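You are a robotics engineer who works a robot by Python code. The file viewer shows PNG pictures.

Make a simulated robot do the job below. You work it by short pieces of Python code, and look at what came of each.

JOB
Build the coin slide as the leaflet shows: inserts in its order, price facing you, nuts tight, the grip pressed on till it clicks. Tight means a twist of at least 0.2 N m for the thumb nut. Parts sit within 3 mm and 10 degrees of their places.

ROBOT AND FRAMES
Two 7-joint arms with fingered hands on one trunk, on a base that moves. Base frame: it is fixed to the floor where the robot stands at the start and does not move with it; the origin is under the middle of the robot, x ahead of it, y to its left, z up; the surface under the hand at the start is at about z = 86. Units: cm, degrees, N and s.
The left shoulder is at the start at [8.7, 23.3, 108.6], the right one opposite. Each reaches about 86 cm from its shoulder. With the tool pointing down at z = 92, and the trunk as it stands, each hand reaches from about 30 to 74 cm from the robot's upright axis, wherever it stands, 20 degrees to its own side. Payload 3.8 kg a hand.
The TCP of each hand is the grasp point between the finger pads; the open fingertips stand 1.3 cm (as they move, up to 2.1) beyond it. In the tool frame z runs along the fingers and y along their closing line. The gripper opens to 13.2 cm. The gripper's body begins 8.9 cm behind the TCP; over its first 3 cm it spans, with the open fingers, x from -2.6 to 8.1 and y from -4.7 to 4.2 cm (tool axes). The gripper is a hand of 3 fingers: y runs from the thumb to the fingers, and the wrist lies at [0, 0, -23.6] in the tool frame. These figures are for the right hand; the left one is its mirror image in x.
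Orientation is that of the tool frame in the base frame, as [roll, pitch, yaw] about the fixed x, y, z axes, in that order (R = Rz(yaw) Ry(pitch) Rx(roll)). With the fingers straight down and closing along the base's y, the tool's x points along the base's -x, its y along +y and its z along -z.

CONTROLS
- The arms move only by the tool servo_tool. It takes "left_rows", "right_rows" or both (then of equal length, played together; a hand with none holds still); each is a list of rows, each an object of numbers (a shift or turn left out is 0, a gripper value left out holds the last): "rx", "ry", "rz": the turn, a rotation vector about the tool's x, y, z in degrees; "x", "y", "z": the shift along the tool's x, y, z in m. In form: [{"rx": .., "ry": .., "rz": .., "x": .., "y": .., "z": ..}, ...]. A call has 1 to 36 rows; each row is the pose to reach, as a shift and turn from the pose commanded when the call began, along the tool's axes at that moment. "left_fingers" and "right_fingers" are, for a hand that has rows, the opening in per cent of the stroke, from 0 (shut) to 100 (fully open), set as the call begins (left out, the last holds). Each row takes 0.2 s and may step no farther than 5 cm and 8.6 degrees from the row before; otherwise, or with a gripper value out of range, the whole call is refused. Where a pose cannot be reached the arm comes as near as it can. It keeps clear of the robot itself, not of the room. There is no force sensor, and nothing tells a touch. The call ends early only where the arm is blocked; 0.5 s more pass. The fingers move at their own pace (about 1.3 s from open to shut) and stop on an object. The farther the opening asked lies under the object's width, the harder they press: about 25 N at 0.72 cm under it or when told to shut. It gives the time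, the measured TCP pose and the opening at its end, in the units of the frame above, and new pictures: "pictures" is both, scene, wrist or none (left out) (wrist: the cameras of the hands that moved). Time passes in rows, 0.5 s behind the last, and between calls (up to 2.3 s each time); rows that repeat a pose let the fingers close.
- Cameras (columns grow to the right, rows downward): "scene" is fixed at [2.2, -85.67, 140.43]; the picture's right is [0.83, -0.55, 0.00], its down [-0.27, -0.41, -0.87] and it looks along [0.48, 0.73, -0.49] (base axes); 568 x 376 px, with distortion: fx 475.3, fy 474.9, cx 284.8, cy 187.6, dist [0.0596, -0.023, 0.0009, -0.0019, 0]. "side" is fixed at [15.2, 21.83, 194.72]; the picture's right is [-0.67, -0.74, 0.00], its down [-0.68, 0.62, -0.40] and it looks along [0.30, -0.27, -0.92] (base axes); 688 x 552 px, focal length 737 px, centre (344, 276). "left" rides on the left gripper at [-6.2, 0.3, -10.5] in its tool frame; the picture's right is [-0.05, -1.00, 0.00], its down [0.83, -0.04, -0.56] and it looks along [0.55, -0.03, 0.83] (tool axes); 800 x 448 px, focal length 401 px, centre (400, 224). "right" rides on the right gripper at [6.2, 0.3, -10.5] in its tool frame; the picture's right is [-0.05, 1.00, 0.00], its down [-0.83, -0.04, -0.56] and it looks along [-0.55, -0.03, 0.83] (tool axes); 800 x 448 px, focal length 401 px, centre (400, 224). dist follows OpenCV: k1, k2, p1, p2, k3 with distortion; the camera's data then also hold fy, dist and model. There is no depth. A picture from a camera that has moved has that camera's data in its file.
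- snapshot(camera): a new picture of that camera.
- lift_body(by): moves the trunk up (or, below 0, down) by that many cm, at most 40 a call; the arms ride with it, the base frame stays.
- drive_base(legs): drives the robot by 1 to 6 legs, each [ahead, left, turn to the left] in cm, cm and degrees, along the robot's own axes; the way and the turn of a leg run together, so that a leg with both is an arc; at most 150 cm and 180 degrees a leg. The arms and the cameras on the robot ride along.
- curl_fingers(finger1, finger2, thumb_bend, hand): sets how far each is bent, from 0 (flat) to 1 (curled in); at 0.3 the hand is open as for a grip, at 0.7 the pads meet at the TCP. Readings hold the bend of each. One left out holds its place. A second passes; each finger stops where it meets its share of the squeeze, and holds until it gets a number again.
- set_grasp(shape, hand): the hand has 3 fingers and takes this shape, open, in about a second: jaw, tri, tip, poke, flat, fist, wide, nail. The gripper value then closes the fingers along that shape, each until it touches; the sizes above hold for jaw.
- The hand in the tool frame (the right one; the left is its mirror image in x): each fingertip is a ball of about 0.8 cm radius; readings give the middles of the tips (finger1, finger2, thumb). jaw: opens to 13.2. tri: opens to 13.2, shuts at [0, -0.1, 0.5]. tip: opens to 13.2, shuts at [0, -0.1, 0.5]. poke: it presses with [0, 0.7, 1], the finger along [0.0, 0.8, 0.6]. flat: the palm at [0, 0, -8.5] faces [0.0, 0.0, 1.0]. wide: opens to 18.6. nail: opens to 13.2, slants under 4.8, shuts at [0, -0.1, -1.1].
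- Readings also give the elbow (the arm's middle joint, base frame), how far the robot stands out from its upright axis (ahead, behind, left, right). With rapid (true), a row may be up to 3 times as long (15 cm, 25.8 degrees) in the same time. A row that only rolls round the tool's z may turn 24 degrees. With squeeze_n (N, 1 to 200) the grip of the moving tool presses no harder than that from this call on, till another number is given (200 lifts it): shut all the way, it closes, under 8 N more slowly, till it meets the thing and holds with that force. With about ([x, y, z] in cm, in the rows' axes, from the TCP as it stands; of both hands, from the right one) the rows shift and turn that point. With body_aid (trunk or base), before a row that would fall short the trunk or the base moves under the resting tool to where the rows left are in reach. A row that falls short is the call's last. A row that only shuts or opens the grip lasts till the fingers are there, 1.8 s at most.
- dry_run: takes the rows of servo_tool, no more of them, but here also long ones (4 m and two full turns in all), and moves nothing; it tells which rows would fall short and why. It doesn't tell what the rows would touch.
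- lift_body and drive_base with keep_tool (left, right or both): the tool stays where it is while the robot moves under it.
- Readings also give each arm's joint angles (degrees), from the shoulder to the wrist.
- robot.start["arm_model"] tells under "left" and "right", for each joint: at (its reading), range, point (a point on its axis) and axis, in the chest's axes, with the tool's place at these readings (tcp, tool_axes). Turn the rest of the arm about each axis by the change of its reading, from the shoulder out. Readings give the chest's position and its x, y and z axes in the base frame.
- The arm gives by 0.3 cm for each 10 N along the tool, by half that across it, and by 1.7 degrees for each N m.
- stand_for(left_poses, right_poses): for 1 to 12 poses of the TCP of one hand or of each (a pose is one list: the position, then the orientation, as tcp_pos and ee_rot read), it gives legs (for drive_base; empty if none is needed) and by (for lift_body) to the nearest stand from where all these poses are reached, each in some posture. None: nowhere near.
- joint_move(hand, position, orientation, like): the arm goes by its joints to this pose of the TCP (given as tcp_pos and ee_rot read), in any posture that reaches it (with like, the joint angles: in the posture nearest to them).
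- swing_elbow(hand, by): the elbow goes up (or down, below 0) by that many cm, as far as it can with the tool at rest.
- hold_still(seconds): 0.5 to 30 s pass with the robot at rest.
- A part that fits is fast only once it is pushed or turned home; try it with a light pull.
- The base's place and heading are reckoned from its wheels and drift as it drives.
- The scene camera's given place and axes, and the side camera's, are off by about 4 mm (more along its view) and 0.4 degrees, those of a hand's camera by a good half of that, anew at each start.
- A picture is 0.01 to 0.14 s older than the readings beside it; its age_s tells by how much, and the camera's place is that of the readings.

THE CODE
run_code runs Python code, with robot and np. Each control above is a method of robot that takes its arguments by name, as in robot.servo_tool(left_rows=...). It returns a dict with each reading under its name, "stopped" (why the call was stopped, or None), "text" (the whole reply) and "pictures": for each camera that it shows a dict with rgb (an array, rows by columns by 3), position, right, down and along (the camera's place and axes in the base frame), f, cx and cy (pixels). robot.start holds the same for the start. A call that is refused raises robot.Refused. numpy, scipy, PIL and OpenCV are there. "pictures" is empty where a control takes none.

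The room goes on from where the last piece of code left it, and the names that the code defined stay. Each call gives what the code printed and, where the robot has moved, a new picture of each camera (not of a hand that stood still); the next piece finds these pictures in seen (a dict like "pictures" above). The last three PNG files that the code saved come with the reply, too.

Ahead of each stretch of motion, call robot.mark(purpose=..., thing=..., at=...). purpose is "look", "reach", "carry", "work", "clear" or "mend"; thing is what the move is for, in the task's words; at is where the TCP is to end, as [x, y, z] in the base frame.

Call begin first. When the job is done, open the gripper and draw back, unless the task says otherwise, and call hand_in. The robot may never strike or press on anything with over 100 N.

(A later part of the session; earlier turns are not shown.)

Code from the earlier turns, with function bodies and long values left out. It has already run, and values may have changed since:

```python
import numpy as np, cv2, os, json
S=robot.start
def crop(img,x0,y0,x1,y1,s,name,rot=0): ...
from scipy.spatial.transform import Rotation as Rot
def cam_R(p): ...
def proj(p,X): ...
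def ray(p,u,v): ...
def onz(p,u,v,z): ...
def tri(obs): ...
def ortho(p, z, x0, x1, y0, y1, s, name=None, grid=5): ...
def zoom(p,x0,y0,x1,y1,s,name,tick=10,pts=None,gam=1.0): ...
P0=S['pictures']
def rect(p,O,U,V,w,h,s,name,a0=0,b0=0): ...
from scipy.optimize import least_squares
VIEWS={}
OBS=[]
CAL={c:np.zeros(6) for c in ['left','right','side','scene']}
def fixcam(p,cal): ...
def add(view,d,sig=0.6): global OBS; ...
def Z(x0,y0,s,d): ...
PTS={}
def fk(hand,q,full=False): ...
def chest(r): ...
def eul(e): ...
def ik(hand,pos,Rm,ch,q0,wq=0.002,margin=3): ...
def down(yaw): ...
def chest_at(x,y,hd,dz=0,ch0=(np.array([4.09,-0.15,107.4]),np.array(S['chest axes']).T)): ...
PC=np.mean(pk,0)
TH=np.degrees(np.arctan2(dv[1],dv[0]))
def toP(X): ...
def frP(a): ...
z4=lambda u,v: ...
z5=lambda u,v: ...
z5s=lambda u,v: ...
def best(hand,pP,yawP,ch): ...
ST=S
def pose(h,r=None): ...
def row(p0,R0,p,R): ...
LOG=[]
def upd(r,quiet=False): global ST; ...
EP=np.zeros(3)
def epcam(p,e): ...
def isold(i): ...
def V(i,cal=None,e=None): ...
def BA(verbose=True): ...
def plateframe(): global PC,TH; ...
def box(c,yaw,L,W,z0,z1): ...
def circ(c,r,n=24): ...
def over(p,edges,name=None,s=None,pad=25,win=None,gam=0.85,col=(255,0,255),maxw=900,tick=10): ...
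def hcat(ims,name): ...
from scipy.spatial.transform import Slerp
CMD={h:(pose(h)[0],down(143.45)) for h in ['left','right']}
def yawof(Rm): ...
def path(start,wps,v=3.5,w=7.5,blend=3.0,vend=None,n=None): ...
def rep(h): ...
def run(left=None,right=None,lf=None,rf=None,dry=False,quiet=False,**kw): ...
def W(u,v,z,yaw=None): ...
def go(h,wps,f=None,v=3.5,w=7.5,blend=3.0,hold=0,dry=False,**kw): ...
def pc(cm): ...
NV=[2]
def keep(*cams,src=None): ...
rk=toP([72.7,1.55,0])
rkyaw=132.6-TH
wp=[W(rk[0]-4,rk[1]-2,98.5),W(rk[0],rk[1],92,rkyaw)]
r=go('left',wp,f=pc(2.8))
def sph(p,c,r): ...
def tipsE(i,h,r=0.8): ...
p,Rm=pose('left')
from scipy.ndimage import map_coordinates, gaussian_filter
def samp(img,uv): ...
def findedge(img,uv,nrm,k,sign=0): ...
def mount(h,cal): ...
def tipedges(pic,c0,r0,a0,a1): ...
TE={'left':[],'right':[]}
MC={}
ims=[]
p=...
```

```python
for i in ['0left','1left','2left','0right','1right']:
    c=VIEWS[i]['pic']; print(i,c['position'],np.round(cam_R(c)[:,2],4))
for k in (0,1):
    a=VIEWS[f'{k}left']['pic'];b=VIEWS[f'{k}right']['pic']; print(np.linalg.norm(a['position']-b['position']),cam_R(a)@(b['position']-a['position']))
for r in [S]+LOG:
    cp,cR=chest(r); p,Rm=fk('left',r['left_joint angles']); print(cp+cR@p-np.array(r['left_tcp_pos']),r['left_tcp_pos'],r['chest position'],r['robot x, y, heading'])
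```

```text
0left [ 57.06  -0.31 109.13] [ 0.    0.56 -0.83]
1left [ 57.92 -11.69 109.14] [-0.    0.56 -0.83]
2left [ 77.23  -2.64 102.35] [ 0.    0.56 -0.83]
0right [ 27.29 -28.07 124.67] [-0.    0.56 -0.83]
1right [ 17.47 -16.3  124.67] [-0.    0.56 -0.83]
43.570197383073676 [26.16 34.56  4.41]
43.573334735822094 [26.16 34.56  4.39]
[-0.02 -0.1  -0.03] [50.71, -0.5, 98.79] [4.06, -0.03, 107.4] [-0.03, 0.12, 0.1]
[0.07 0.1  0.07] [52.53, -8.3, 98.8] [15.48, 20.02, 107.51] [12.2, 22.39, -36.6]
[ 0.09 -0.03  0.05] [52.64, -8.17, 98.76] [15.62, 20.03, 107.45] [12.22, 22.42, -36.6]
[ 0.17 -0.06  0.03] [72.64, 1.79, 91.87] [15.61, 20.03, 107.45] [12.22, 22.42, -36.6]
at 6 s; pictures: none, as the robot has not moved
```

```python
MG={'left':np.array([-6.24,.3,-10.46]),'right':np.array([6.22,.3,-10.46])}
def gmount(h):
    p=mount(h,np.zeros(6)); p['position']=MG[h].copy(); return p
def toolcam(h,pic=None,cal=None):
    p=fixcam(gmount(h),(cal or CAL)[h])
    if pic is not None: p['rgb']=pic['rgb']
    return p
def tcp_of(pic,h):
    Rc=cam_R(pic);U,_,Vt=np.linalg.svd(Rc);Rc=U@Vt; Rt=Rc.T@cam_R(gmount(h)); return np.array(pic['position'])-Rt@MG[h],Rt
RAD=np.array([.76,.9])
def BA(verbose=True):
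    cnt={}
    for o in OBS: cnt[o[1]]=cnt.get(o[1],0)+1
    names=sorted(k for k in cnt if cnt[k]>1); idx={n:i for i,n in enumerate(names)}
    cams=list(CAL); X0=[tri([(V(o[0]),o[2],o[3]) for o in OBS if o[1]==n])[0] for n in names]
    tes=[(h,)+t for h in TE for t in TE[h]]; nt=len(tes); n0=29+3*nt
    x0=np.concatenate([np.concatenate([CAL[c] for c in cams]),EP,RAD,np.zeros(3*nt),np.ravel(X0)])
    pri={'left':[.2]*3+[.22]*3,'right':[.2]*3+[.22]*3,'side':[.3,.3,.6,.3,.3,.3],'scene':[.3,.3,.6,.3,.3,.3]}
    byv={}
    for o in OBS:
        if o[1] in idx: byv.setdefault(o[0],[]).append(o)
    pre={v:([idx[o[1]] for o in os_],np.array([o[2:4] for o in os_]),np.array([[o[4]] for o in os_])) for v,os_ in byv.items()}
    def f(x,rep=False):
        cal={c:x[6*i:6*i+6] for i,c in enumerate(cams)}; e=x[24:27]; rad=x[27:29]; dt=x[29:n0].reshape(-1,3); X=x[n0:].reshape(-1,3); r=[]
        for v,(ii,uv0,sg) in pre.items():
            d=proj(V(v,cal,e),X[ii])-uv0; r.append((d/sg).ravel())
            if rep: print(v,len(ii),'rms %.2f'%np.sqrt(np.mean(d**2)),'mean',d.mean(0),'worst',names[ii[np.abs(d).max(1).argmax()]],np.abs(d).max().round(1))
        tc={h:toolcam(h,cal=cal) for h in TE}
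        for (h,k,c,E),d_ in zip(tes,dt):
            p=tc[h]; D=np.c_[(E-[400,224])/400.6,np.ones(len(E))]@cam_R(p); D/=np.linalg.norm(D,axis=1)[:,None]
            r.append((np.linalg.norm(np.cross(c+d_-p['position'],D),axis=1)-rad[int(k==2)])/0.03)
        for c in cams: r.append(cal[c]/pri[c])
        r+= [e/2,dt.ravel()/.04,(rad-[.78,.9])/.04]
        return np.concatenate(r)
    s=least_squares(f,x0,loss='soft_l1',f_scale=2)
    for i,c in enumerate(cams): CAL[c]=s.x[6*i:6*i+6]
    EP[:]=s.x[24:27]; RAD[:]=s.x[27:29]
    for n,X in zip(names,s.x[n0:].reshape(-1,3)): PTS[n]=X
    if verbose:
        f(s.x,True); print('EP',EP,'RAD',RAD)
        for c in cams: print(c,CAL[c],toolcam(c)['position'] if c in TE else '')
add('2side',Z(100,150,5,dict(brL=(514,671),brR=(895,506),sRL=(701,795),studL=(761,831),sp2=(106,255))),0.4)
add('0scene',Z(160,90,5,dict(brL=(614,352),brR=(699,468),sp2=(910,243),sp1=(727,208),washL=(837,212))),0.6)
add('0side',Z(30,180,4,dict(sp1=(243,321),washL=(180,201))),0.4)
l2=VIEWS['2left']['pic']
hcat([zoom(l2,0,0,100,70,5,None),zoom(l2,400,270,570,380,4,None)],'a.png')
hcat([zoom(l2,670,165,750,245,4,None),zoom(VIEWS['1left']['pic'],0,0,320,120,3,None,tick=20)],'b.png')
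```

```text
at 6 s; pictures: a.png, b.png
```

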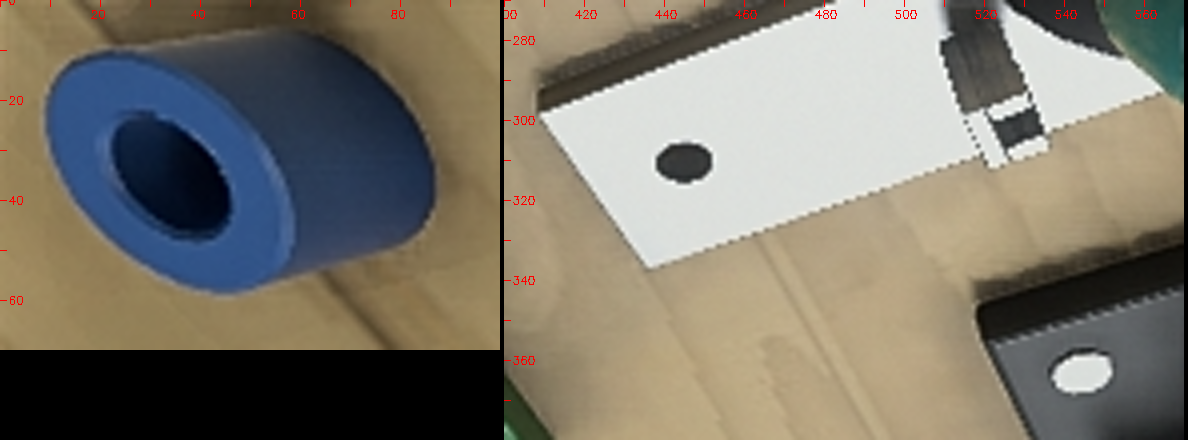

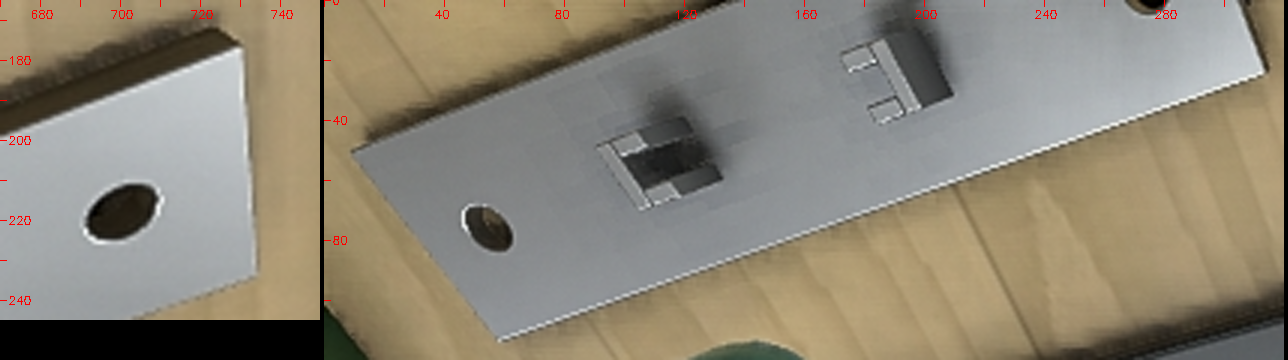

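```python
add('2left',{'sp2':(171/5,174/5),**Z(400,270,4,dict(brL=(684-504,163),bcRL=(539-504,113),bcFL=(651-504,269),sRL=(1082-504,371))),**Z(670,165,4,dict(brR=(122,212),bcRR=(242,47),bcFR=(259,276)))})
add('1left',Z(0,0,3,dict(brL=(488-324,228),bcRL=(351-324,151),bcFL=(499-324,342),bcFR=(1267-324,73))))
add('2side',Z(100,150,5,dict(bcRL=(456,647),bcRR=(911,450))),0.5)
BA(); plateframe()
for k in PTS: print(k,toP(PTS[k]),end='; ')
def tcp(h,src=None):
    return tcp_of((src or seen)[h],h)
l=V('2left'); cs=Z(230,0,3.5,dict(a=(572,37),b=(731,44),c=(658,788),d=(538,783)))
for z in (86.6,86.8):
    Q=[onz(l,*cs[k],z) for k in 'abcd']; c=np.mean(Q,0); d=(Q[0]+Q[1]-Q[2]-Q[3])/2; print('\n',z,c,np.linalg.norm(d),np.degrees(np.arctan2(d[1],d[0])),np.linalg.norm(Q[0]-Q[1]),np.linalg.norm(Q[2]-Q[3]))
t=tcp_of(l2,'left'); print(t[0],yawof(t[1]),CMD['left'][0],Rot.from_matrix(CMD['left'][1].T@t[1]).as_rotvec(degrees=True))
```

```text
0side 20 rms 0.16 mean [-0.01 -0.  ] worst r1 0.5
0left 16 rms 0.36 mean [-0.24  0.26] worst f2 0.9
0right 11 rms 0.56 mean [-0.49  0.42] worst f4 1.7
0scene 21 rms 0.21 mean [ 0.01 -0.01] worst r5 0.5
1left 22 rms 0.32 mean [ 0.2  -0.19] worst washR 0.7
1right 11 rms 0.48 mean [ 0.45 -0.39] worst washR 0.8
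2side 7 rms 0.29 mean [ 0.02 -0.01] worst studL 0.6
2left 8 rms 0.12 mean [-0.05  0.01] worst bcFL 0.3
EP [ 0.01 -0.11 -0.3 ] RAD [0.75 0.89]
left [-0.01  0.24  0.18 -0.15 -0.13  0.01] [ -5.93   0.29 -10.44]
right [-0.01 -0.35  0.35  0.16  0.05 -0.02] [ 6.32  0.3  -9.97]
side [-0.09 -0.15  0.48  0.12 -0.34 -0.24] 
scene [-0.14  0.07 -0.03 -0.08 -0.03  0.13] 
PC [45.59  1.03 87.15] TH -18.363368117923503
f1 [-7.72  4.01 87.13]; f2 [-7.71  2.42 87.15]; f3 [-4.7   0.99 87.12]; f4 [-4.68 -1.01 87.17]; f5 [-7.73 -2.4  87.12]; f6 [-7.72 -4.01 87.15]; nut1 [  1.55 -22.98  87.32]; nut2 [ -4.53 -35.06  87.33]; r1 [ 7.71  4.   87.13]; r2 [ 7.7   2.37 87.15]; r3 [ 4.72  0.99 87.13]; r4 [ 4.72 -1.01 87.16]; r5 [ 7.71 -2.37 87.16]; r6 [ 7.69 -3.98 87.19]; sFR [-8.85 -7.62 86.92]; sRR [ 8.79 -7.57 86.92]; studL [ 4.49  6.6  93.14]; studR [ 4.5  -6.55 93.18]; washR [  8.71 -16.66  86.1 ]; bcFL [13.32 12.65 86.57]; bcFR [13.83 -3.18 86.57]; bcRL [16.84 12.8  86.51]; bcRR [17.28 -3.08 86.53]; brL [15.14 11.38 86.56]; brR [15.57 -1.74 86.58]; sRL [ 8.78  7.56 86.92]; sp1 [26.03 26.19 87.58]; sp2 [34.24 18.48 87.66]; washL [33.17 27.18 86.12]; 
 86.6 [72.41  1.51 86.6 ] 8.939299218009168 -47.45370356284912 1.587361059603608 1.6214035963111126

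 86.8 [72.47  1.46 86.8 ] 8.825659558866146 -47.45370356284912 1.5671819420518849 1.6007917175134052
[72.73  1.71 91.9 ] 132.91060329891394 [72.7   1.55 92.  ] [ 0.19  0.05 -0.31]
at 6 s; pictures: none, as the robot has not moved
```

```python
ACT={}
def rep(h,r):
    s=f"{h} t={ST['time']}"
    if h in r.get('pictures',{}):
        p,Rm=tcp_of(r['pictures'][h],h); ACT[h]=(p,Rm); c=CMD[h]
        s+=f" P={toP(p)} yawP={(yawof(Rm)-TH)%360:.2f} act-cmd(P)={(p-c[0])@eul([0,0,TH])} rot={Rot.from_matrix(c[1].T@Rm).as_rotvec(degrees=True)}"
    print(s+f" gap={ST[h+'_finger_gap']} q={ST[h+'_joint angles']} tips={ST[h+'_fingertips']} chz={ST['chest position'][2]}")
def run(left=None,right=None,lf=None,rf=None,dry=False,quiet=False,**kw):
    pl={h:x for h,x in [('left',left),('right',right)] if x is not None}
    N=max(len(x) for x in pl.values()); pl={h:list(x)+[x[-1]]*(N-len(x)) for h,x in pl.items()}
    kw.setdefault('pictures','wrist')
    for i0 in range(0,N,36):
        a={h+'_rows':[{k:float(t) for k,t in row(*CMD[h],*q).items()} for q in x[i0:i0+36]] for h,x in pl.items()}
        if dry:
            r=robot.dry_run(**a); print(r['text'].split('\nleft fingertips')[0].split('\nright fingertips')[0]); return r
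        if lf is not None: a['left_fingers']=float(lf)
        if rf is not None: a['right_fingers']=float(rf)
        r=upd(robot.servo_tool(**a,**kw))
        for h,x in pl.items(): CMD[h]=x[i0:i0+36][-1]
        if r.get('stopped'): print(r['text']); break
    for h in pl: rep(h,r)
    return r
def sync(h,pic=None):
    CMD[h]=tcp_of(pic,h) if pic is not None else ACT[h]
def grip(h,f,n=1,**kw): return run(**{h:[CMD[h]]*n,h[0]+'f':f},**kw)
sync('left',l2); sync('right',VIEWS['1right']['pic'])
RK=np.array([72.45,1.48,85.98])
r=go('left',[(RK+[0,0,2.5],down(132.55)),(RK,None)],v=1.5)
```

```text
left t=7.8 P=[25.43  8.9  85.9 ] yawP=150.78 act-cmd(P)=[ 0.08  0.01 -0.08] rot=[0.25 0.04 0.13] gap=2.91 q=[111.2, 56.7, -76.7, 76.7, -84.7, 88.3, -56.4] tips=[[-1.14, 2.23, -1.24], [1.25, 2.28, -1.09], [0.03, -2.31, -1.14]] chz=107.26
at 8 s; pictures: scene, left, side
```

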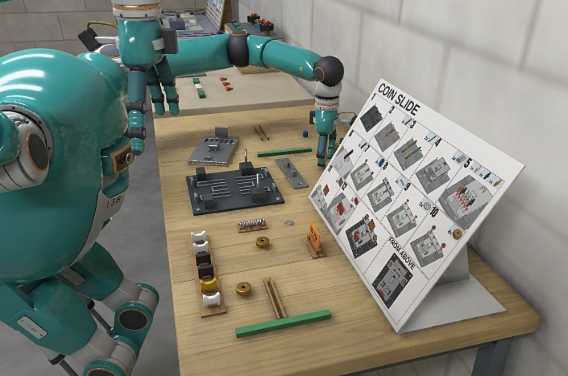

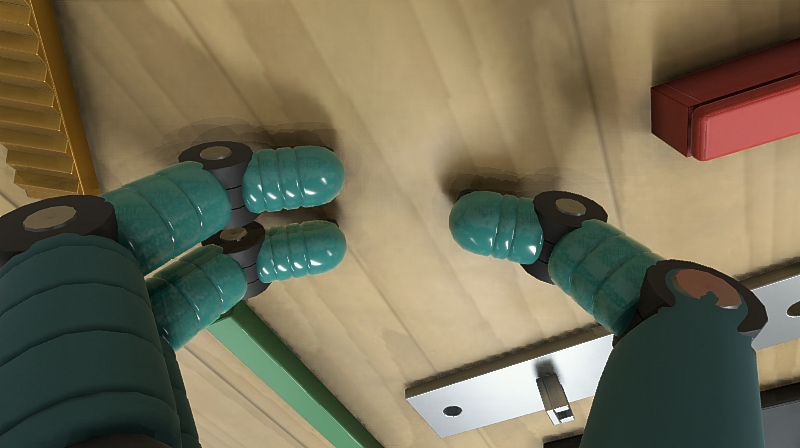

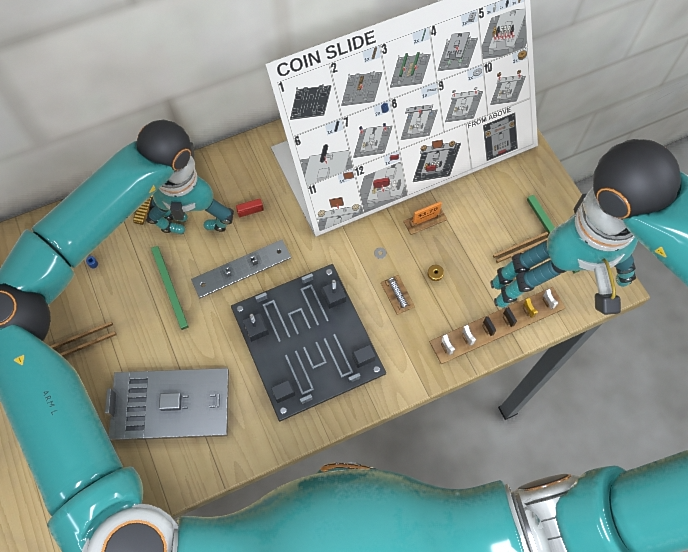

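```python
keep('left','side','scene')
print(r['text'])
hcat([zoom(seen['side'],100,150,280,260,4,None),zoom(seen['scene'],280,110,360,180,6,None)],'a.png')
zoom(seen['left'],0,0,260,260,4,'b.png',tick=20)
l=V('3left'); print([toP(onz(l,u,v,86)) for u,v in [(55,0),(100,195)]],[onz(l,u,v,86) for u,v in [(55,0),(100,195)]])
```

```text
kept ['3left', '3side', '3scene']
time: 7.8
left_tcp_pos: [72.51, 1.45, 86.01]
left_ee_rot: [-179.8, -0.1, 132.3]
left_finger_gap: 2.91
left_shape: nail
left_bend: [0.66, 0.66, 0.51]
left_fingertips: [[-1.14, 2.23, -1.24], [1.25, 2.28, -1.09], [0.03, -2.31, -1.14]]
left_joint angles: [111.2, 56.7, -76.7, 76.7, -84.7, 88.3, -56.4]
left_elbow: [65.24, 30.74, 109.92]
right_tcp_pos: [22.36, -20.16, 114.2]
right_ee_rot: [-179.9, 0.0, 143.5]
right_finger_gap: 13.2
right_shape: jaw
right_bend: [0.3, 0.3, 0.3]
right_fingertips: [[1.21, 7.4, 0.49], [-1.18, 7.41, 0.5], [0.04, -7.55, 0.43]]
right_joint angles: [38.0, 139.2, 21.4, 107.5, -34.5, 99.3, 128.4]
right_elbow: [-6.88, -19.53, 130.5]
left joints allow a turn about the tool's z of: [110.0, -230.0]
trunk travel left (down, up): [-37.5, 10.7]
robot x, y, heading: [12.22, 22.42, -36.6]
stands out: [69.8, 28.0, 45.0, 53.0]
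chest position: [15.62, 20.0, 107.26]
chest axes: [[0.7158, -0.5309, -0.4537], [0.5957, 0.8032, 0.0], [0.3644, -0.2703, 0.8912]]
[array([33.47, 13.55, 86.  ]), array([29.44, 16.73, 86.  ])] [array([81.62,  3.35, 86.  ]), array([78.8 ,  7.64, 86.  ])]
at 8 s; pictures: a.png, b.png
```

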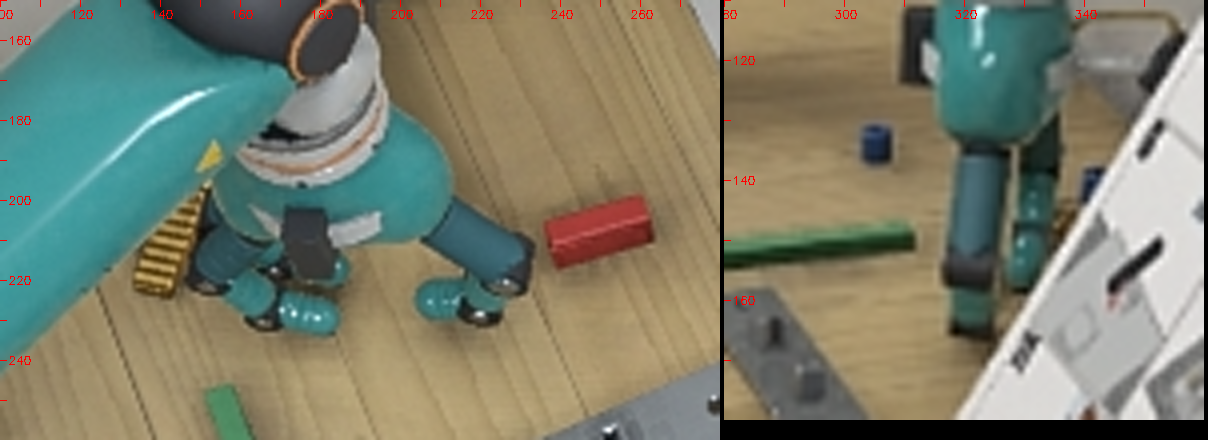

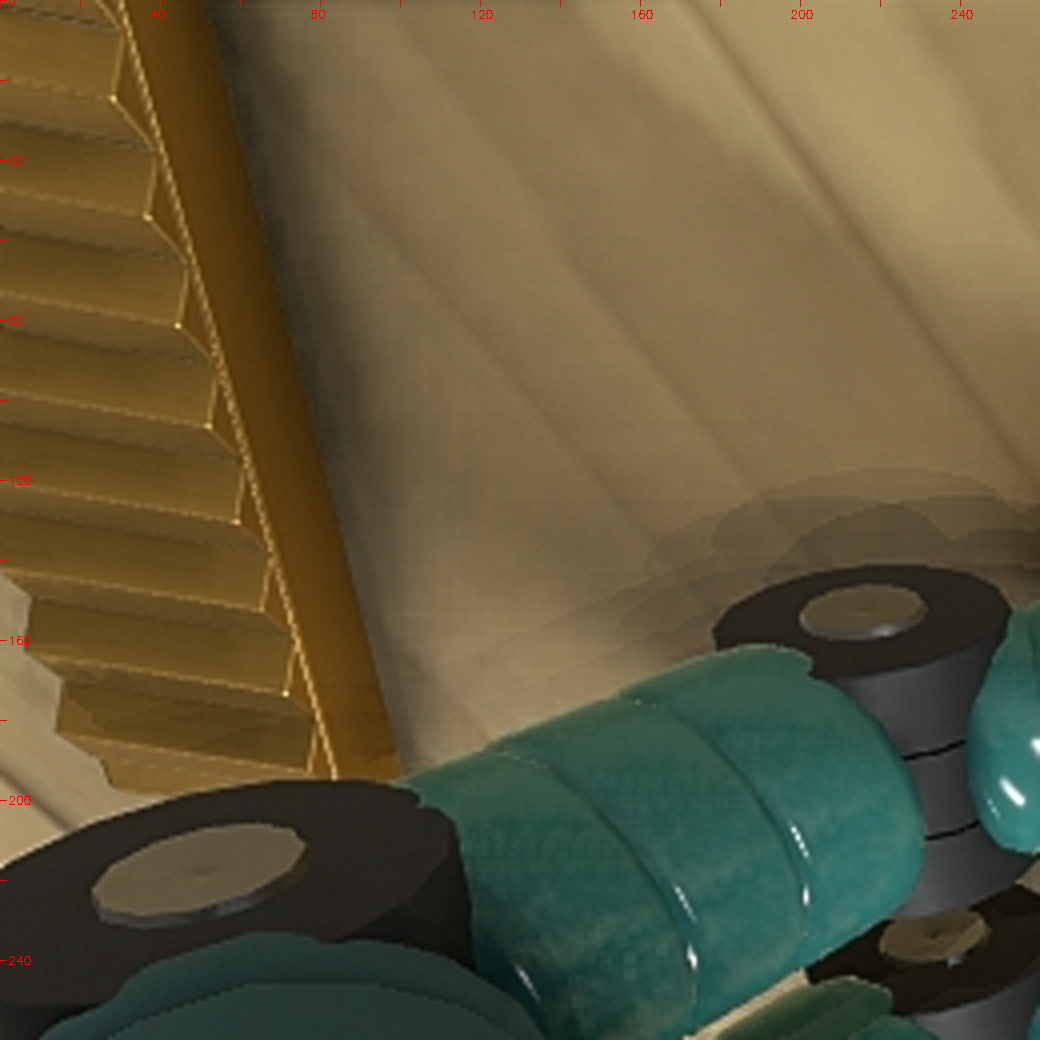

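```python
tips_=[(113,97),(148,217),(179,325),(209,426),(237,522),(263,609),(287,694),(310,772)]
l=V('3left')
for z in (86.7,86.8,86.9,87.0):
    Q=np.array([onz(l,u/4,v/4,z) for u,v in tips_]); d=Q[0]-Q[-1]; print(z,np.linalg.norm(d)/7,np.degrees(np.arctan2(d[1],d[0])),Q[0],Q[-1])
A=onz(l,205/4,0,85.95);B=onz(l,404/4,770/4,85.95); d=(A-B)/np.linalg.norm(A-B); n=np.array([-d[1],d[0],0]); print(A,B,np.degrees(np.arctan2(d[1],d[0])))
def onplane(p,u,v,O,n):
    o,dd=ray(p,u,v); return o+dd*((O-o)@n)/(dd@n)
for u,v in [(122,0),(334,775),(113,97),(310,772)]: print(onplane(l,u/4,v/4,A,n))
s3=V('3side'); print('side near end',onz(s3,100+135/4,150+292/4,86.3),onz(s3,100+172/4,150+297/4,86.3), 'sp2',PTS['sp2'])
```

```text
86.7 0.6045359866870089 -55.34183728665137 [81.52  3.83 86.7 ] [79.12  7.31 86.7 ]
86.8 0.5982601037429178 -55.34183728665154 [81.47  3.76 86.8 ] [79.09  7.2  86.8 ]
86.9 0.591984220798827 -55.34183728665148 [81.42  3.69 86.9 ] [79.07  7.1  86.9 ]
87.0 0.5857083378547367 -55.34183728665149 [81.38  3.62 87.  ] [79.04  7.   87.  ]
[81.7   3.44 85.95] [78.82  7.58 85.95] -55.15600472773045
[81.73  3.4  86.55]
[79.01  7.31 86.61]
[81.48  3.76 86.79]
[79.09  7.19 86.81]
side near end [80.07  8.54 86.3 ] [78.85  7.56 86.3 ] sp2 [83.91  7.78 87.66]
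at 8 s; pictures: none, as the robot has not moved
```

```python
print([toP(onz(V('0right'),u,v,0)) for u,v in [(0,42),(160,80)]],[toP(onz(V('1right'),u,v,0)) for u,v in [(190,258),(240,243)]])
print('table rear',[toP(onz(V('0side'),u,v,86)) for u,v in [(0,220),(100,186),(280,120)]],toP(onz(V('0scene'),541,318,86)),toP(onz(V('0scene'),320,105,86)))
hcat([zoom(V('0right'),0,0,200,200,3,None,tick=20,gam=.7),zoom(V('3scene'),250,60,380,150,5,None)],'a.png')
RK=np.array([82.05,4.33,0])+1.1*np.array([.570,-.822,0]); print(RK,toP(RK))
go('left',[(CMD['left'][0]+[0,0,6],None),(RK+[0,0,92],down(124.75)),(RK+[0,0,87.5],None)],dry=True);
```

```text
[array([  41.54, -138.74,    0.  ]), array([ 40.68, -95.14,  -0.  ])] [array([  41.17, -139.21,    0.  ]), array([  42.08, -116.51,    0.  ])]
table rear [array([40.21, 37.93, 86.  ]), array([39.61, 20.99, 86.  ]), array([ 39.41, -11.81,  86.  ])] [ 39.32 -52.78  86.  ] [39.22 51.11 86.  ]
[82.68  3.43  0.  ] [34.45 13.96  0.  ]
every row is in reach
at 8 s; pictures: scene, side, a.png
```

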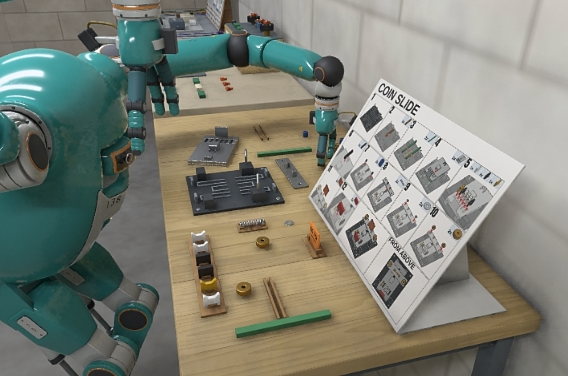

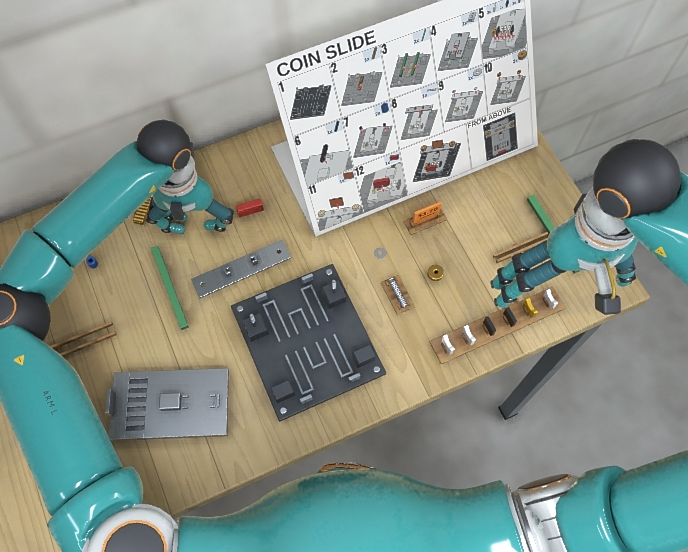

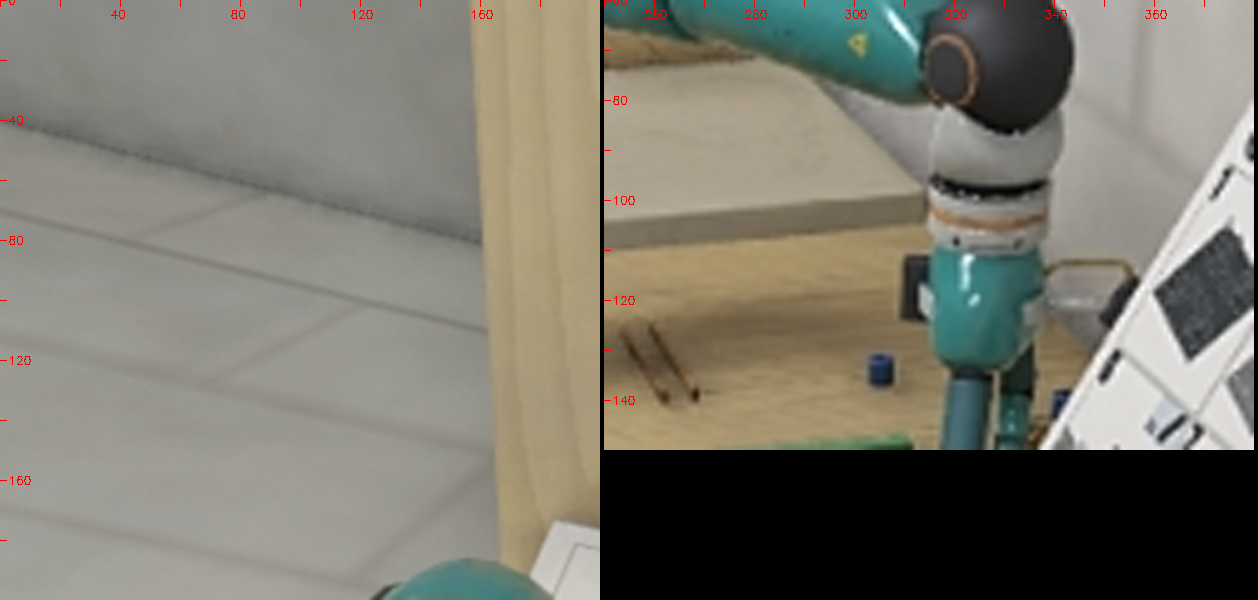

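```python
def go(h,wps,f=None,v=3.5,w=7.5,blend=3.0,hold=0,dry=False,**kw):
    try:
        x=path(CMD[h],wps,v,w,blend); x=x+[x[-1]]*hold
        return run(**{h:x,h[0]+'f':f},dry=dry,**kw)
    except robot.Refused as e:
        print('refused:',str(e)[:200])
        if w>8.4: return go(h,wps,f,v,8.2,blend,hold,dry,**kw)
        raise
RK=np.array([82.05,4.33,0])+0.4*np.array([.570,-.822,0])
robot.mark(purpose='mend',thing='brass rack',at=[float(RK[0]),float(RK[1]),87.0])
sync('left'); p=CMD['left'][0]
r=go('left',[(p+[0,0,2.5],down(132.5)),(p+[0,0,7],down(175))],v=2.5,w=14)
r=upd(robot.set_grasp(shape='jaw',hand='left'))
wp=[(p+[1.5,0,7.5],down(265)),(RK+[0,0,91.5],down(304.75))]
go('left',wp,dry=True)
r=go('left',wp,f=pc(2.4),w=14)
```

```text
refused: row 4 steps farther than a row can; nothing moved
left t=10.1 P=[25.35  8.77 92.96] yawP=193.71 act-cmd(P)=[-0.09 -0.13  0.07] rot=[-0.13 -0.44 -0.34] gap=2.91 q=[117.8, 57.5, -75.5, 75.0, -81.8, 95.0, -14.1] tips=[[-1.14, 2.23, -1.24], [1.25, 2.28, -1.09], [0.03, -2.31, -1.14]] chz=107.26
every row is in reach
refused: row 3 steps farther than a row can; nothing moved
left t=14.9 P=[33.92 14.31 91.56] yawP=323.03 act-cmd(P)=[ 0.03 -0.07  0.06] rot=[ 0.54 -0.3   0.09] gap=2.42 q=[118.7, 52.7, -81.7, 48.5, -81.0, 93.6, 93.1] tips=[[-1.23, 2.01, 0.46], [1.25, 1.96, 0.48], [0.06, -2.08, 0.42]] chz=107.25
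at 15 s; pictures: scene, left, side
```

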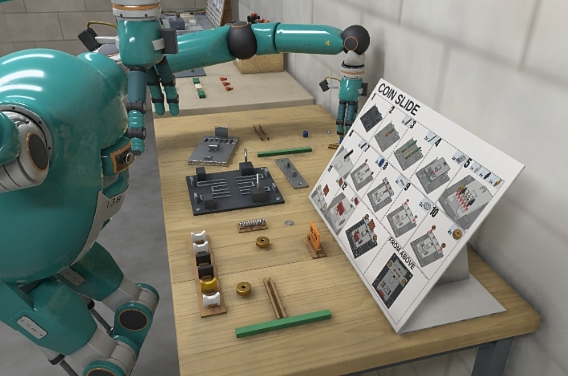

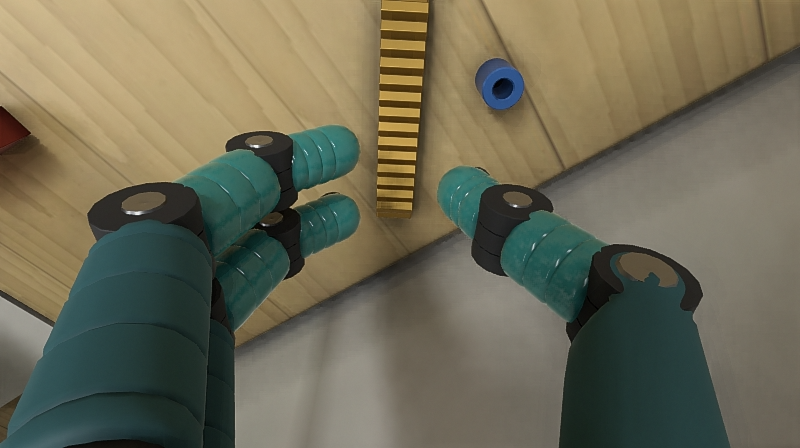

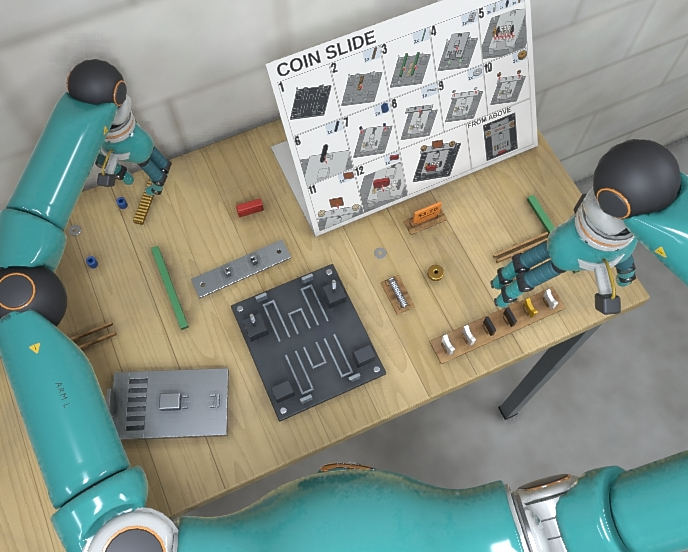

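```python
keep('left','side')
CMD['left']=(CMD['left'][0],Rot.from_rotvec([0.23,-0.385,0],degrees=True).as_matrix()@CMD['left'][1])
l=V('4left'); t=tcp_of(seen['left'],'left'); tc=toolcam('left',seen['left'])
e=box([82.05,4.33],-55.25,9,1.6,85.95,86.55)+circ(PTS['sp2'],.75)+circ(PTS['sp2'],.35)
e+=[x for k,tp in enumerate(ST['left_fingertips']) for x in sph(l,t[0]+t[1]@np.array(tp),RAD[int(k==2)])]
over(l,e,'a.png',win=[290,0,540,260],s=4);
```

```text
kept ['4left', '4side']
a.png win [290, 0, 540, 260] s 4
at 15 s; pictures: a.png
```

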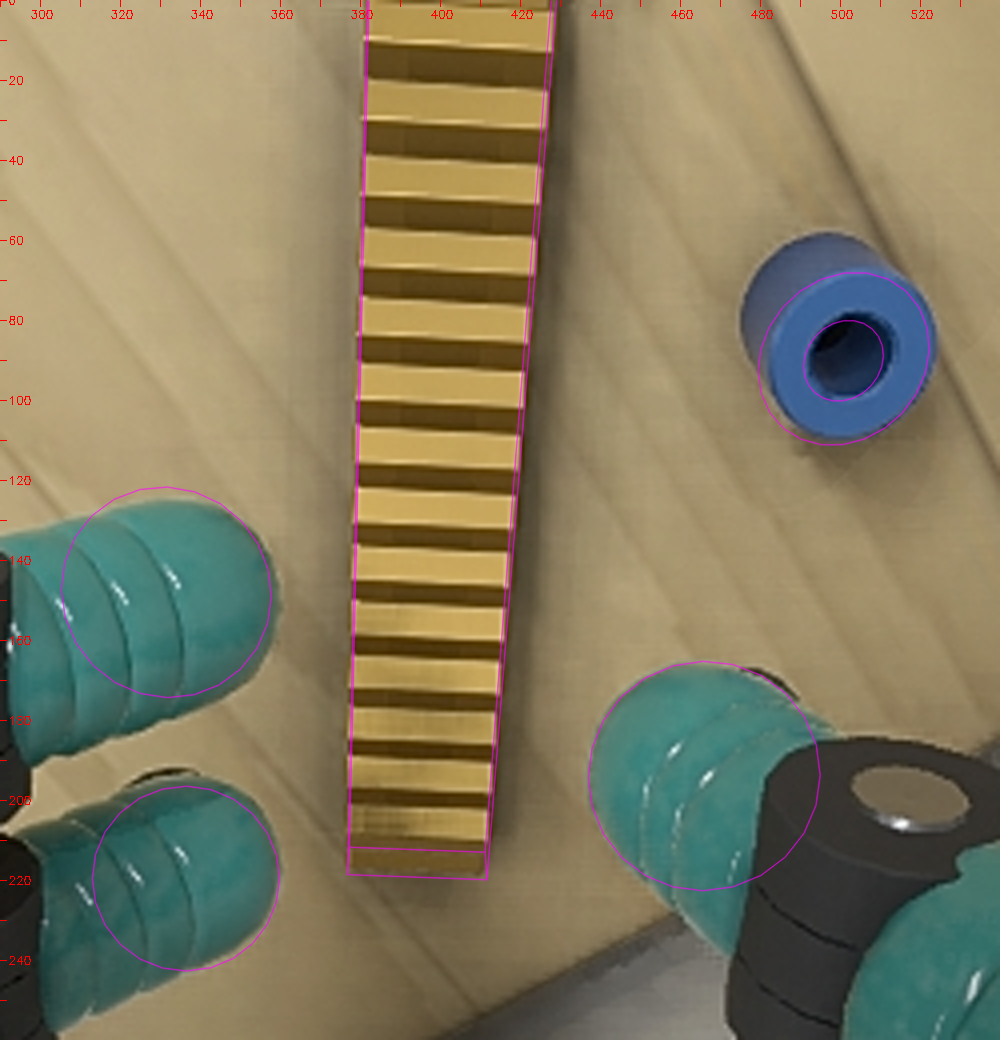

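```python
add('4left',{'sp2':(502.7,88.8)})
robot.mark(purpose='reach',thing='brass rack',at=[float(RK[0]),float(RK[1]),87.2])
off=ACT['left'][0]-CMD['left'][0]
r=go('left',[(RK+[0,0,89.5]-off,down(304.75)),(RK+[0,0,87.2]-off,None)],v=1.5)
r=grip('left',0,squeeze_n=10)
```

```text
left t=16.4 P=[33.88 14.56 87.32] yawP=323.01 act-cmd(P)=[0.02 0.11 0.18] rot=[0.13 0.03 0.11] gap=2.43 q=[114.5, 53.1, -81.7, 50.9, -81.4, 89.1, 94.0] tips=[[-1.18, 1.85, 0.48], [1.21, 1.87, 0.52], [0.06, -2.08, 0.42]] chz=107.26
left t=17.1 P=[33.87 14.53 87.35] yawP=323.01 act-cmd(P)=[0.01 0.09 0.21] rot=[0.17 0.07 0.1 ] gap=1.33 q=[114.6, 53.2, -81.7, 51.0, -81.5, 89.1, 94.0] tips=[[-1.23, 1.49, 0.47], [1.15, 1.4, 0.54], [-0.04, -1.63, 0.38]] chz=107.25
at 17 s; pictures: scene, left, side
```

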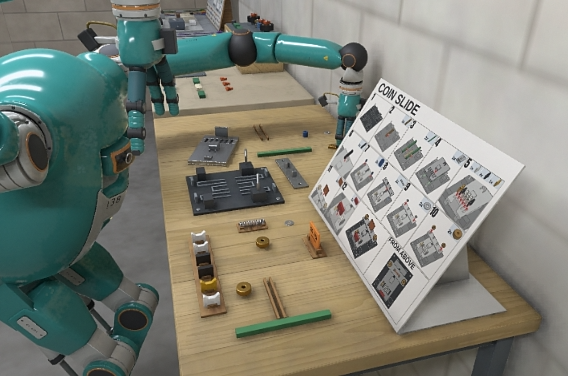

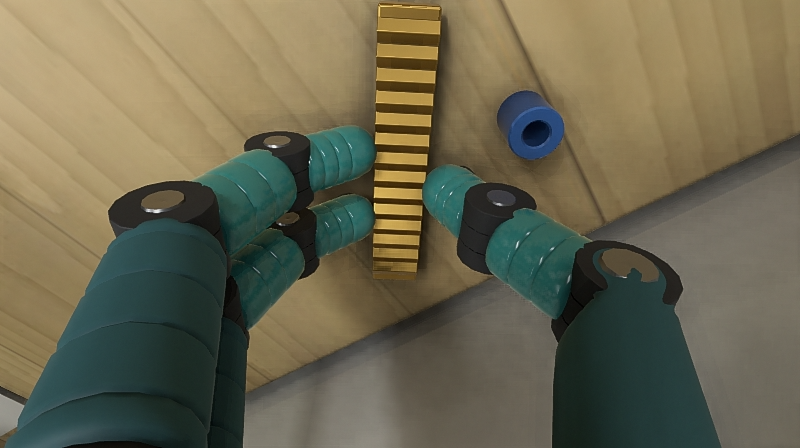

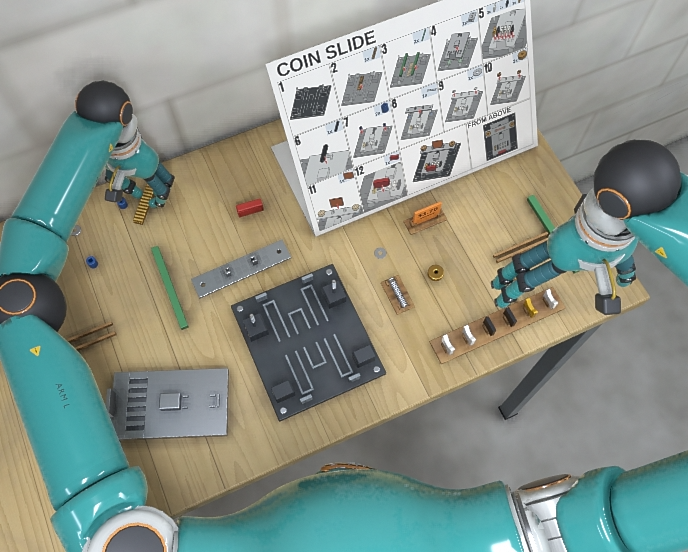

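```python
keep('left')
robot.mark(purpose='carry',thing='brass rack',at=[float(PC[0]),float(PC[1]),88.2])
p=CMD['left'][0]
r=go('left',[(p+[0,0,3.5],None)],v=1.0)
keep('left')
hcat([zoom(VIEWS['5left']['pic'],330,0,480,290,3,None,tick=20),zoom(r['pictures']['left'],330,0,480,290,3,None,tick=20)],'a.png')
```

```text
kept ['5left']
left t=18.8 P=[33.86 14.35 90.79] yawP=323.04 act-cmd(P)=[ 0.01 -0.1   0.16] rot=[ 0.12 -0.06  0.08] gap=0.02 q=[117.7, 53.1, -81.2, 49.1, -81.1, 92.8, 93.2] tips=[[-1.21, 0.31, 0.34], [1.16, 0.34, 0.42], [0.02, -0.42, 0.27]] chz=107.25
kept ['6left']
at 19 s; pictures: scene, left, side, a.png
```

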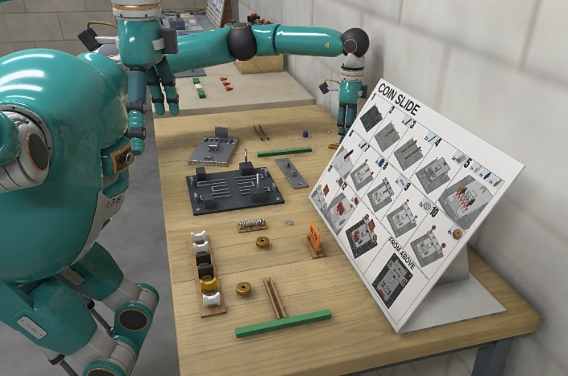

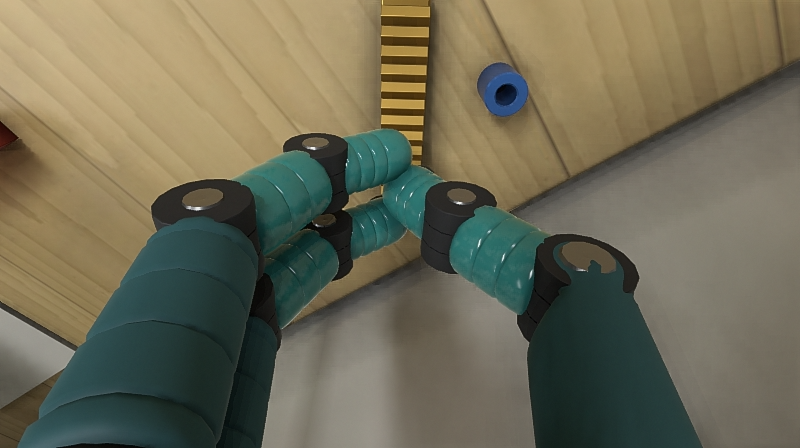

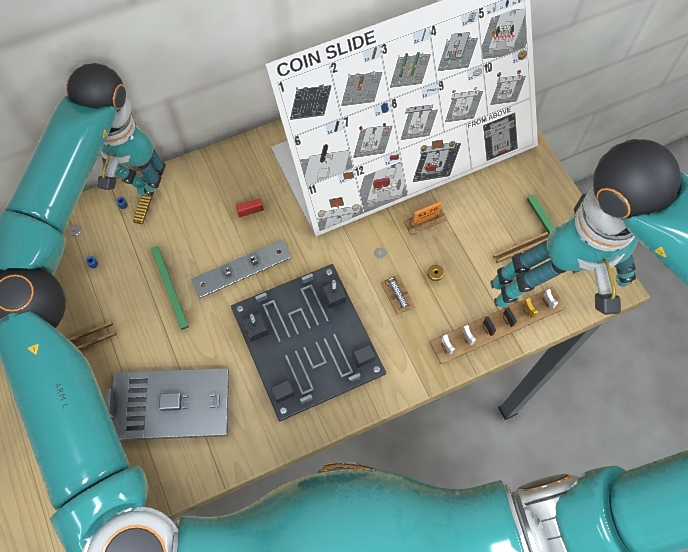

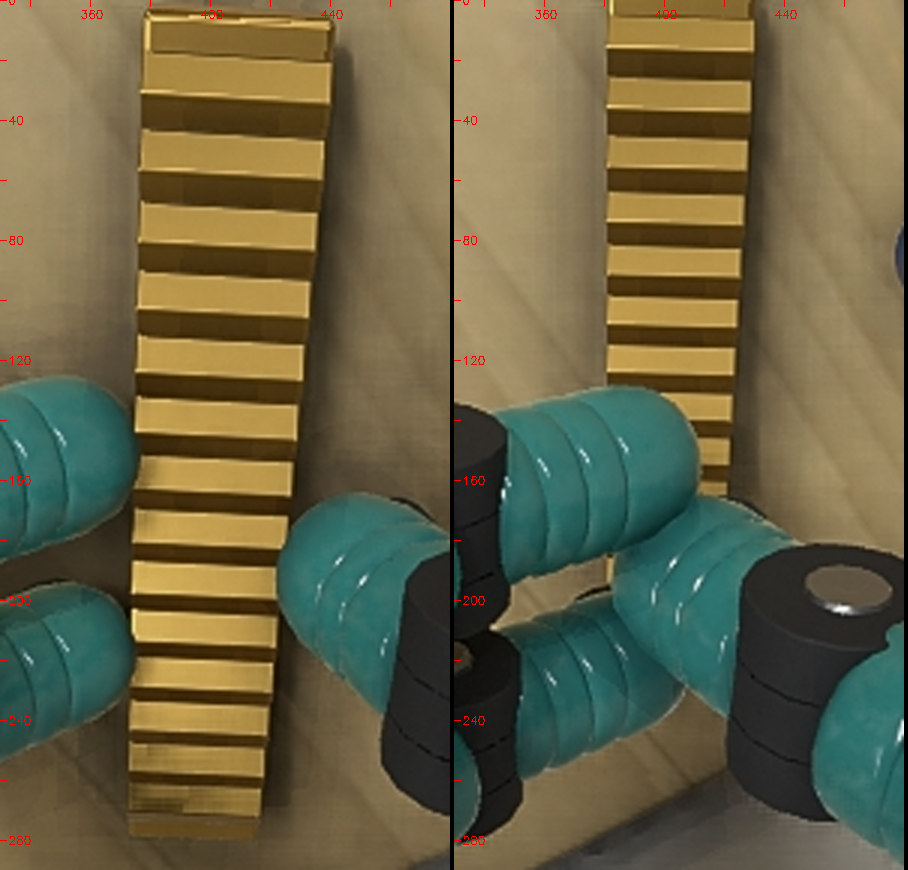

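```python
l=V('6left'); f3=lambda u,v:(330+(u-454)/3,v/3)
Q=[onz(l,*f3(u,v),86.8) for u,v in [(609,51),(753,50),(608,373),(735,373)]]
a=(Q[0]+Q[1])/2;b=(Q[2]+Q[3])/2; d=(b-a); print(a,b,np.linalg.norm(d),np.degrees(np.arctan2(d[1],d[0])),np.linalg.norm(Q[0]-Q[1]))
d/=np.linalg.norm(d); c=a+d*3.6; print(c)
s=seen['side']; VIEWS['6side']=dict(cam='side',pic=s)
ryaw=np.degrees(np.arctan2(d[1],d[0]))
hcat([over(l,box(c,ryaw,9,1.6,86,86.6),win=[340,0,540,220],s=3),over(V('6side'),box(c,ryaw,9,1.6,86,86.6),s=8,pad=10)],'a.png')
```

```text
[79.55  8.01 86.8 ] [81.16  5.82 86.8 ] 2.716104847109834 -53.80392442922062 1.1762303249329498
[81.68  5.11 86.8 ]
at 19 s; pictures: a.png
```

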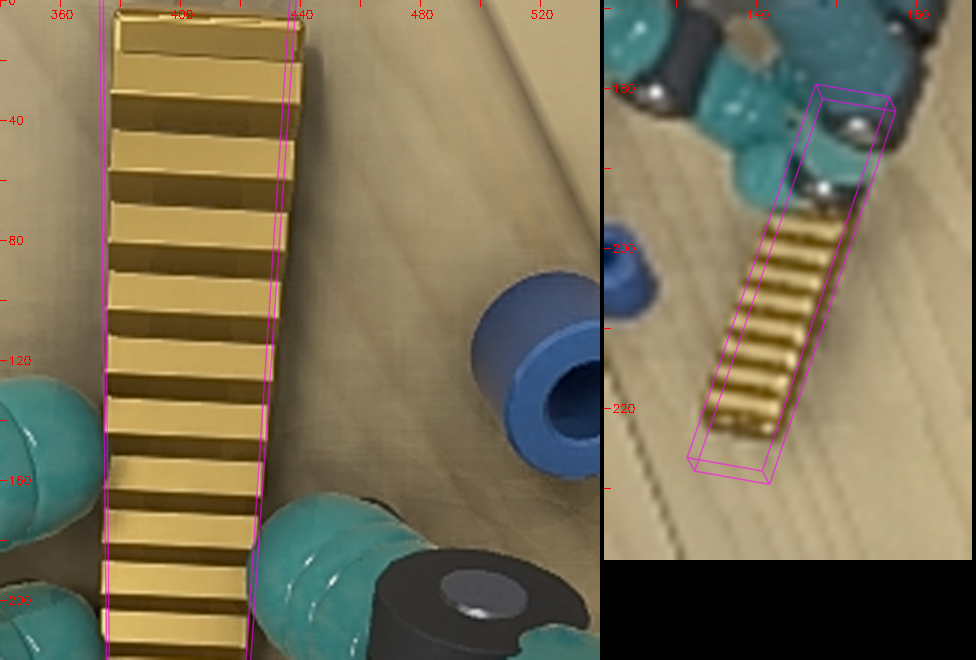

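```python
VIEWS['6left']['pic']=seen['left']
l=V('6left')
Q=[onz(l,*f3(u,v),86.8) for u,v in [(609,51),(753,50),(608,373),(735,373)]]
a=(Q[0]+Q[1])/2;b=(Q[2]+Q[3])/2; d=(b-a); print(a,b,np.linalg.norm(d),np.degrees(np.arctan2(d[1],d[0])),np.linalg.norm(Q[0]-Q[1]))
d/=np.linalg.norm(d); c=a+d*3.6; print(c)
ryaw=np.degrees(np.arctan2(d[1],d[0]))
hcat([over(l,box(c,ryaw,9,1.6,86,86.6),win=[340,0,540,220],s=3),over(V('6side'),box(c,ryaw,9,1.6,86,86.6),s=8,pad=10)],'a.png')
```

```text
[79.77  7.57 86.8 ] [81.88  4.69 86.8 ] 3.5678260675231392 -53.77995388216993 1.5462861239630479
[81.89  4.67 86.8 ]
at 19 s; pictures: a.png
```

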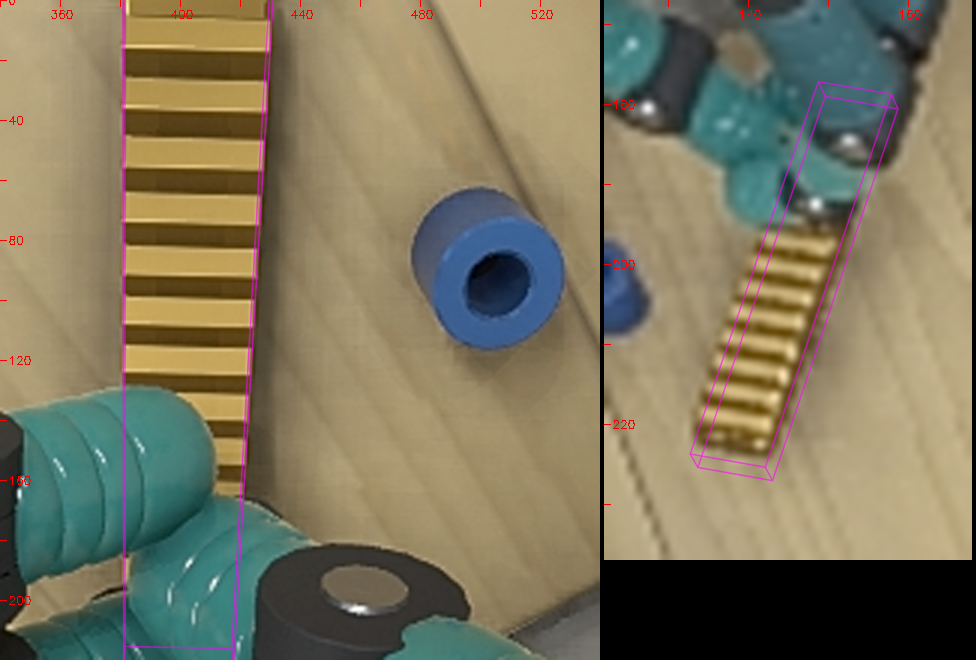

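```python
LAST={}
def upd(r,quiet=False):
    global ST
    ST={**ST,**{k:v for k,v in r.items() if k!='pictures'}}; LOG.append({k:v for k,v in r.items() if k!='pictures'})
    LAST.update(r.get('pictures') or {})
    if r.get('stopped'): print('STOPPED:',r['stopped'])
    return r
def snap(c):
    r=robot.snapshot(camera=c); LAST[c]=r['pictures'][c]; return LAST[c]
def keep(*cams):
    i=NV[0]; NV[0]+=1
    for c in cams: VIEWS[f'{i}{c}']=dict(cam=c,pic=snap(c),st=dict(ST),cmd=dict(CMD))
    print('kept',[f'{i}{c}' for c in cams]); return f'{i}{cams[0]}'
add('6left',{'sp2':(340+498/3,285/3)})
RK=np.array([82.07,4.43,0])+0.55*d
robot.mark(purpose='mend',thing='brass rack',at=[float(RK[0]),float(RK[1]),85.8])
r=upd(robot.set_grasp(shape='nail',hand='left'))
r=go('left',[(RK+[0,0,89.5],down(ryaw))],f=pc(2.6),hold=3,squeeze_n=8)
r=go('left',[(RK+[0,0,85.7],None)],v=1.2)
keep('left')
```

```text
left t=21.0 P=[34.07 14.23 89.75] yawP=324.53 act-cmd(P)=[ 0.07 -0.17  0.25] rot=[0.1  0.03 0.05] gap=6.08 q=[116.7, 52.7, -81.3, 48.9, -81.3, 91.6, 94.6] tips=[[-1.24, 3.07, -0.93], [1.24, 3.11, -0.92], [0.01, -4.6, 0.28]] chz=107.25
left t=22.6 P=[34.08 14.17 85.71] yawP=324.58 act-cmd(P)=[ 0.08 -0.23  0.01] rot=[0.06 0.01 0.  ] gap=2.63 q=[112.6, 51.8, -82.5, 49.6, -81.4, 87.0, 94.9] tips=[[-1.19, 2.06, -1.04], [1.14, 2.11, -1.1], [-0.08, -2.2, -1.25]] chz=107.65
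kept ['7left']
at 23 s; pictures: scene, left, side
```

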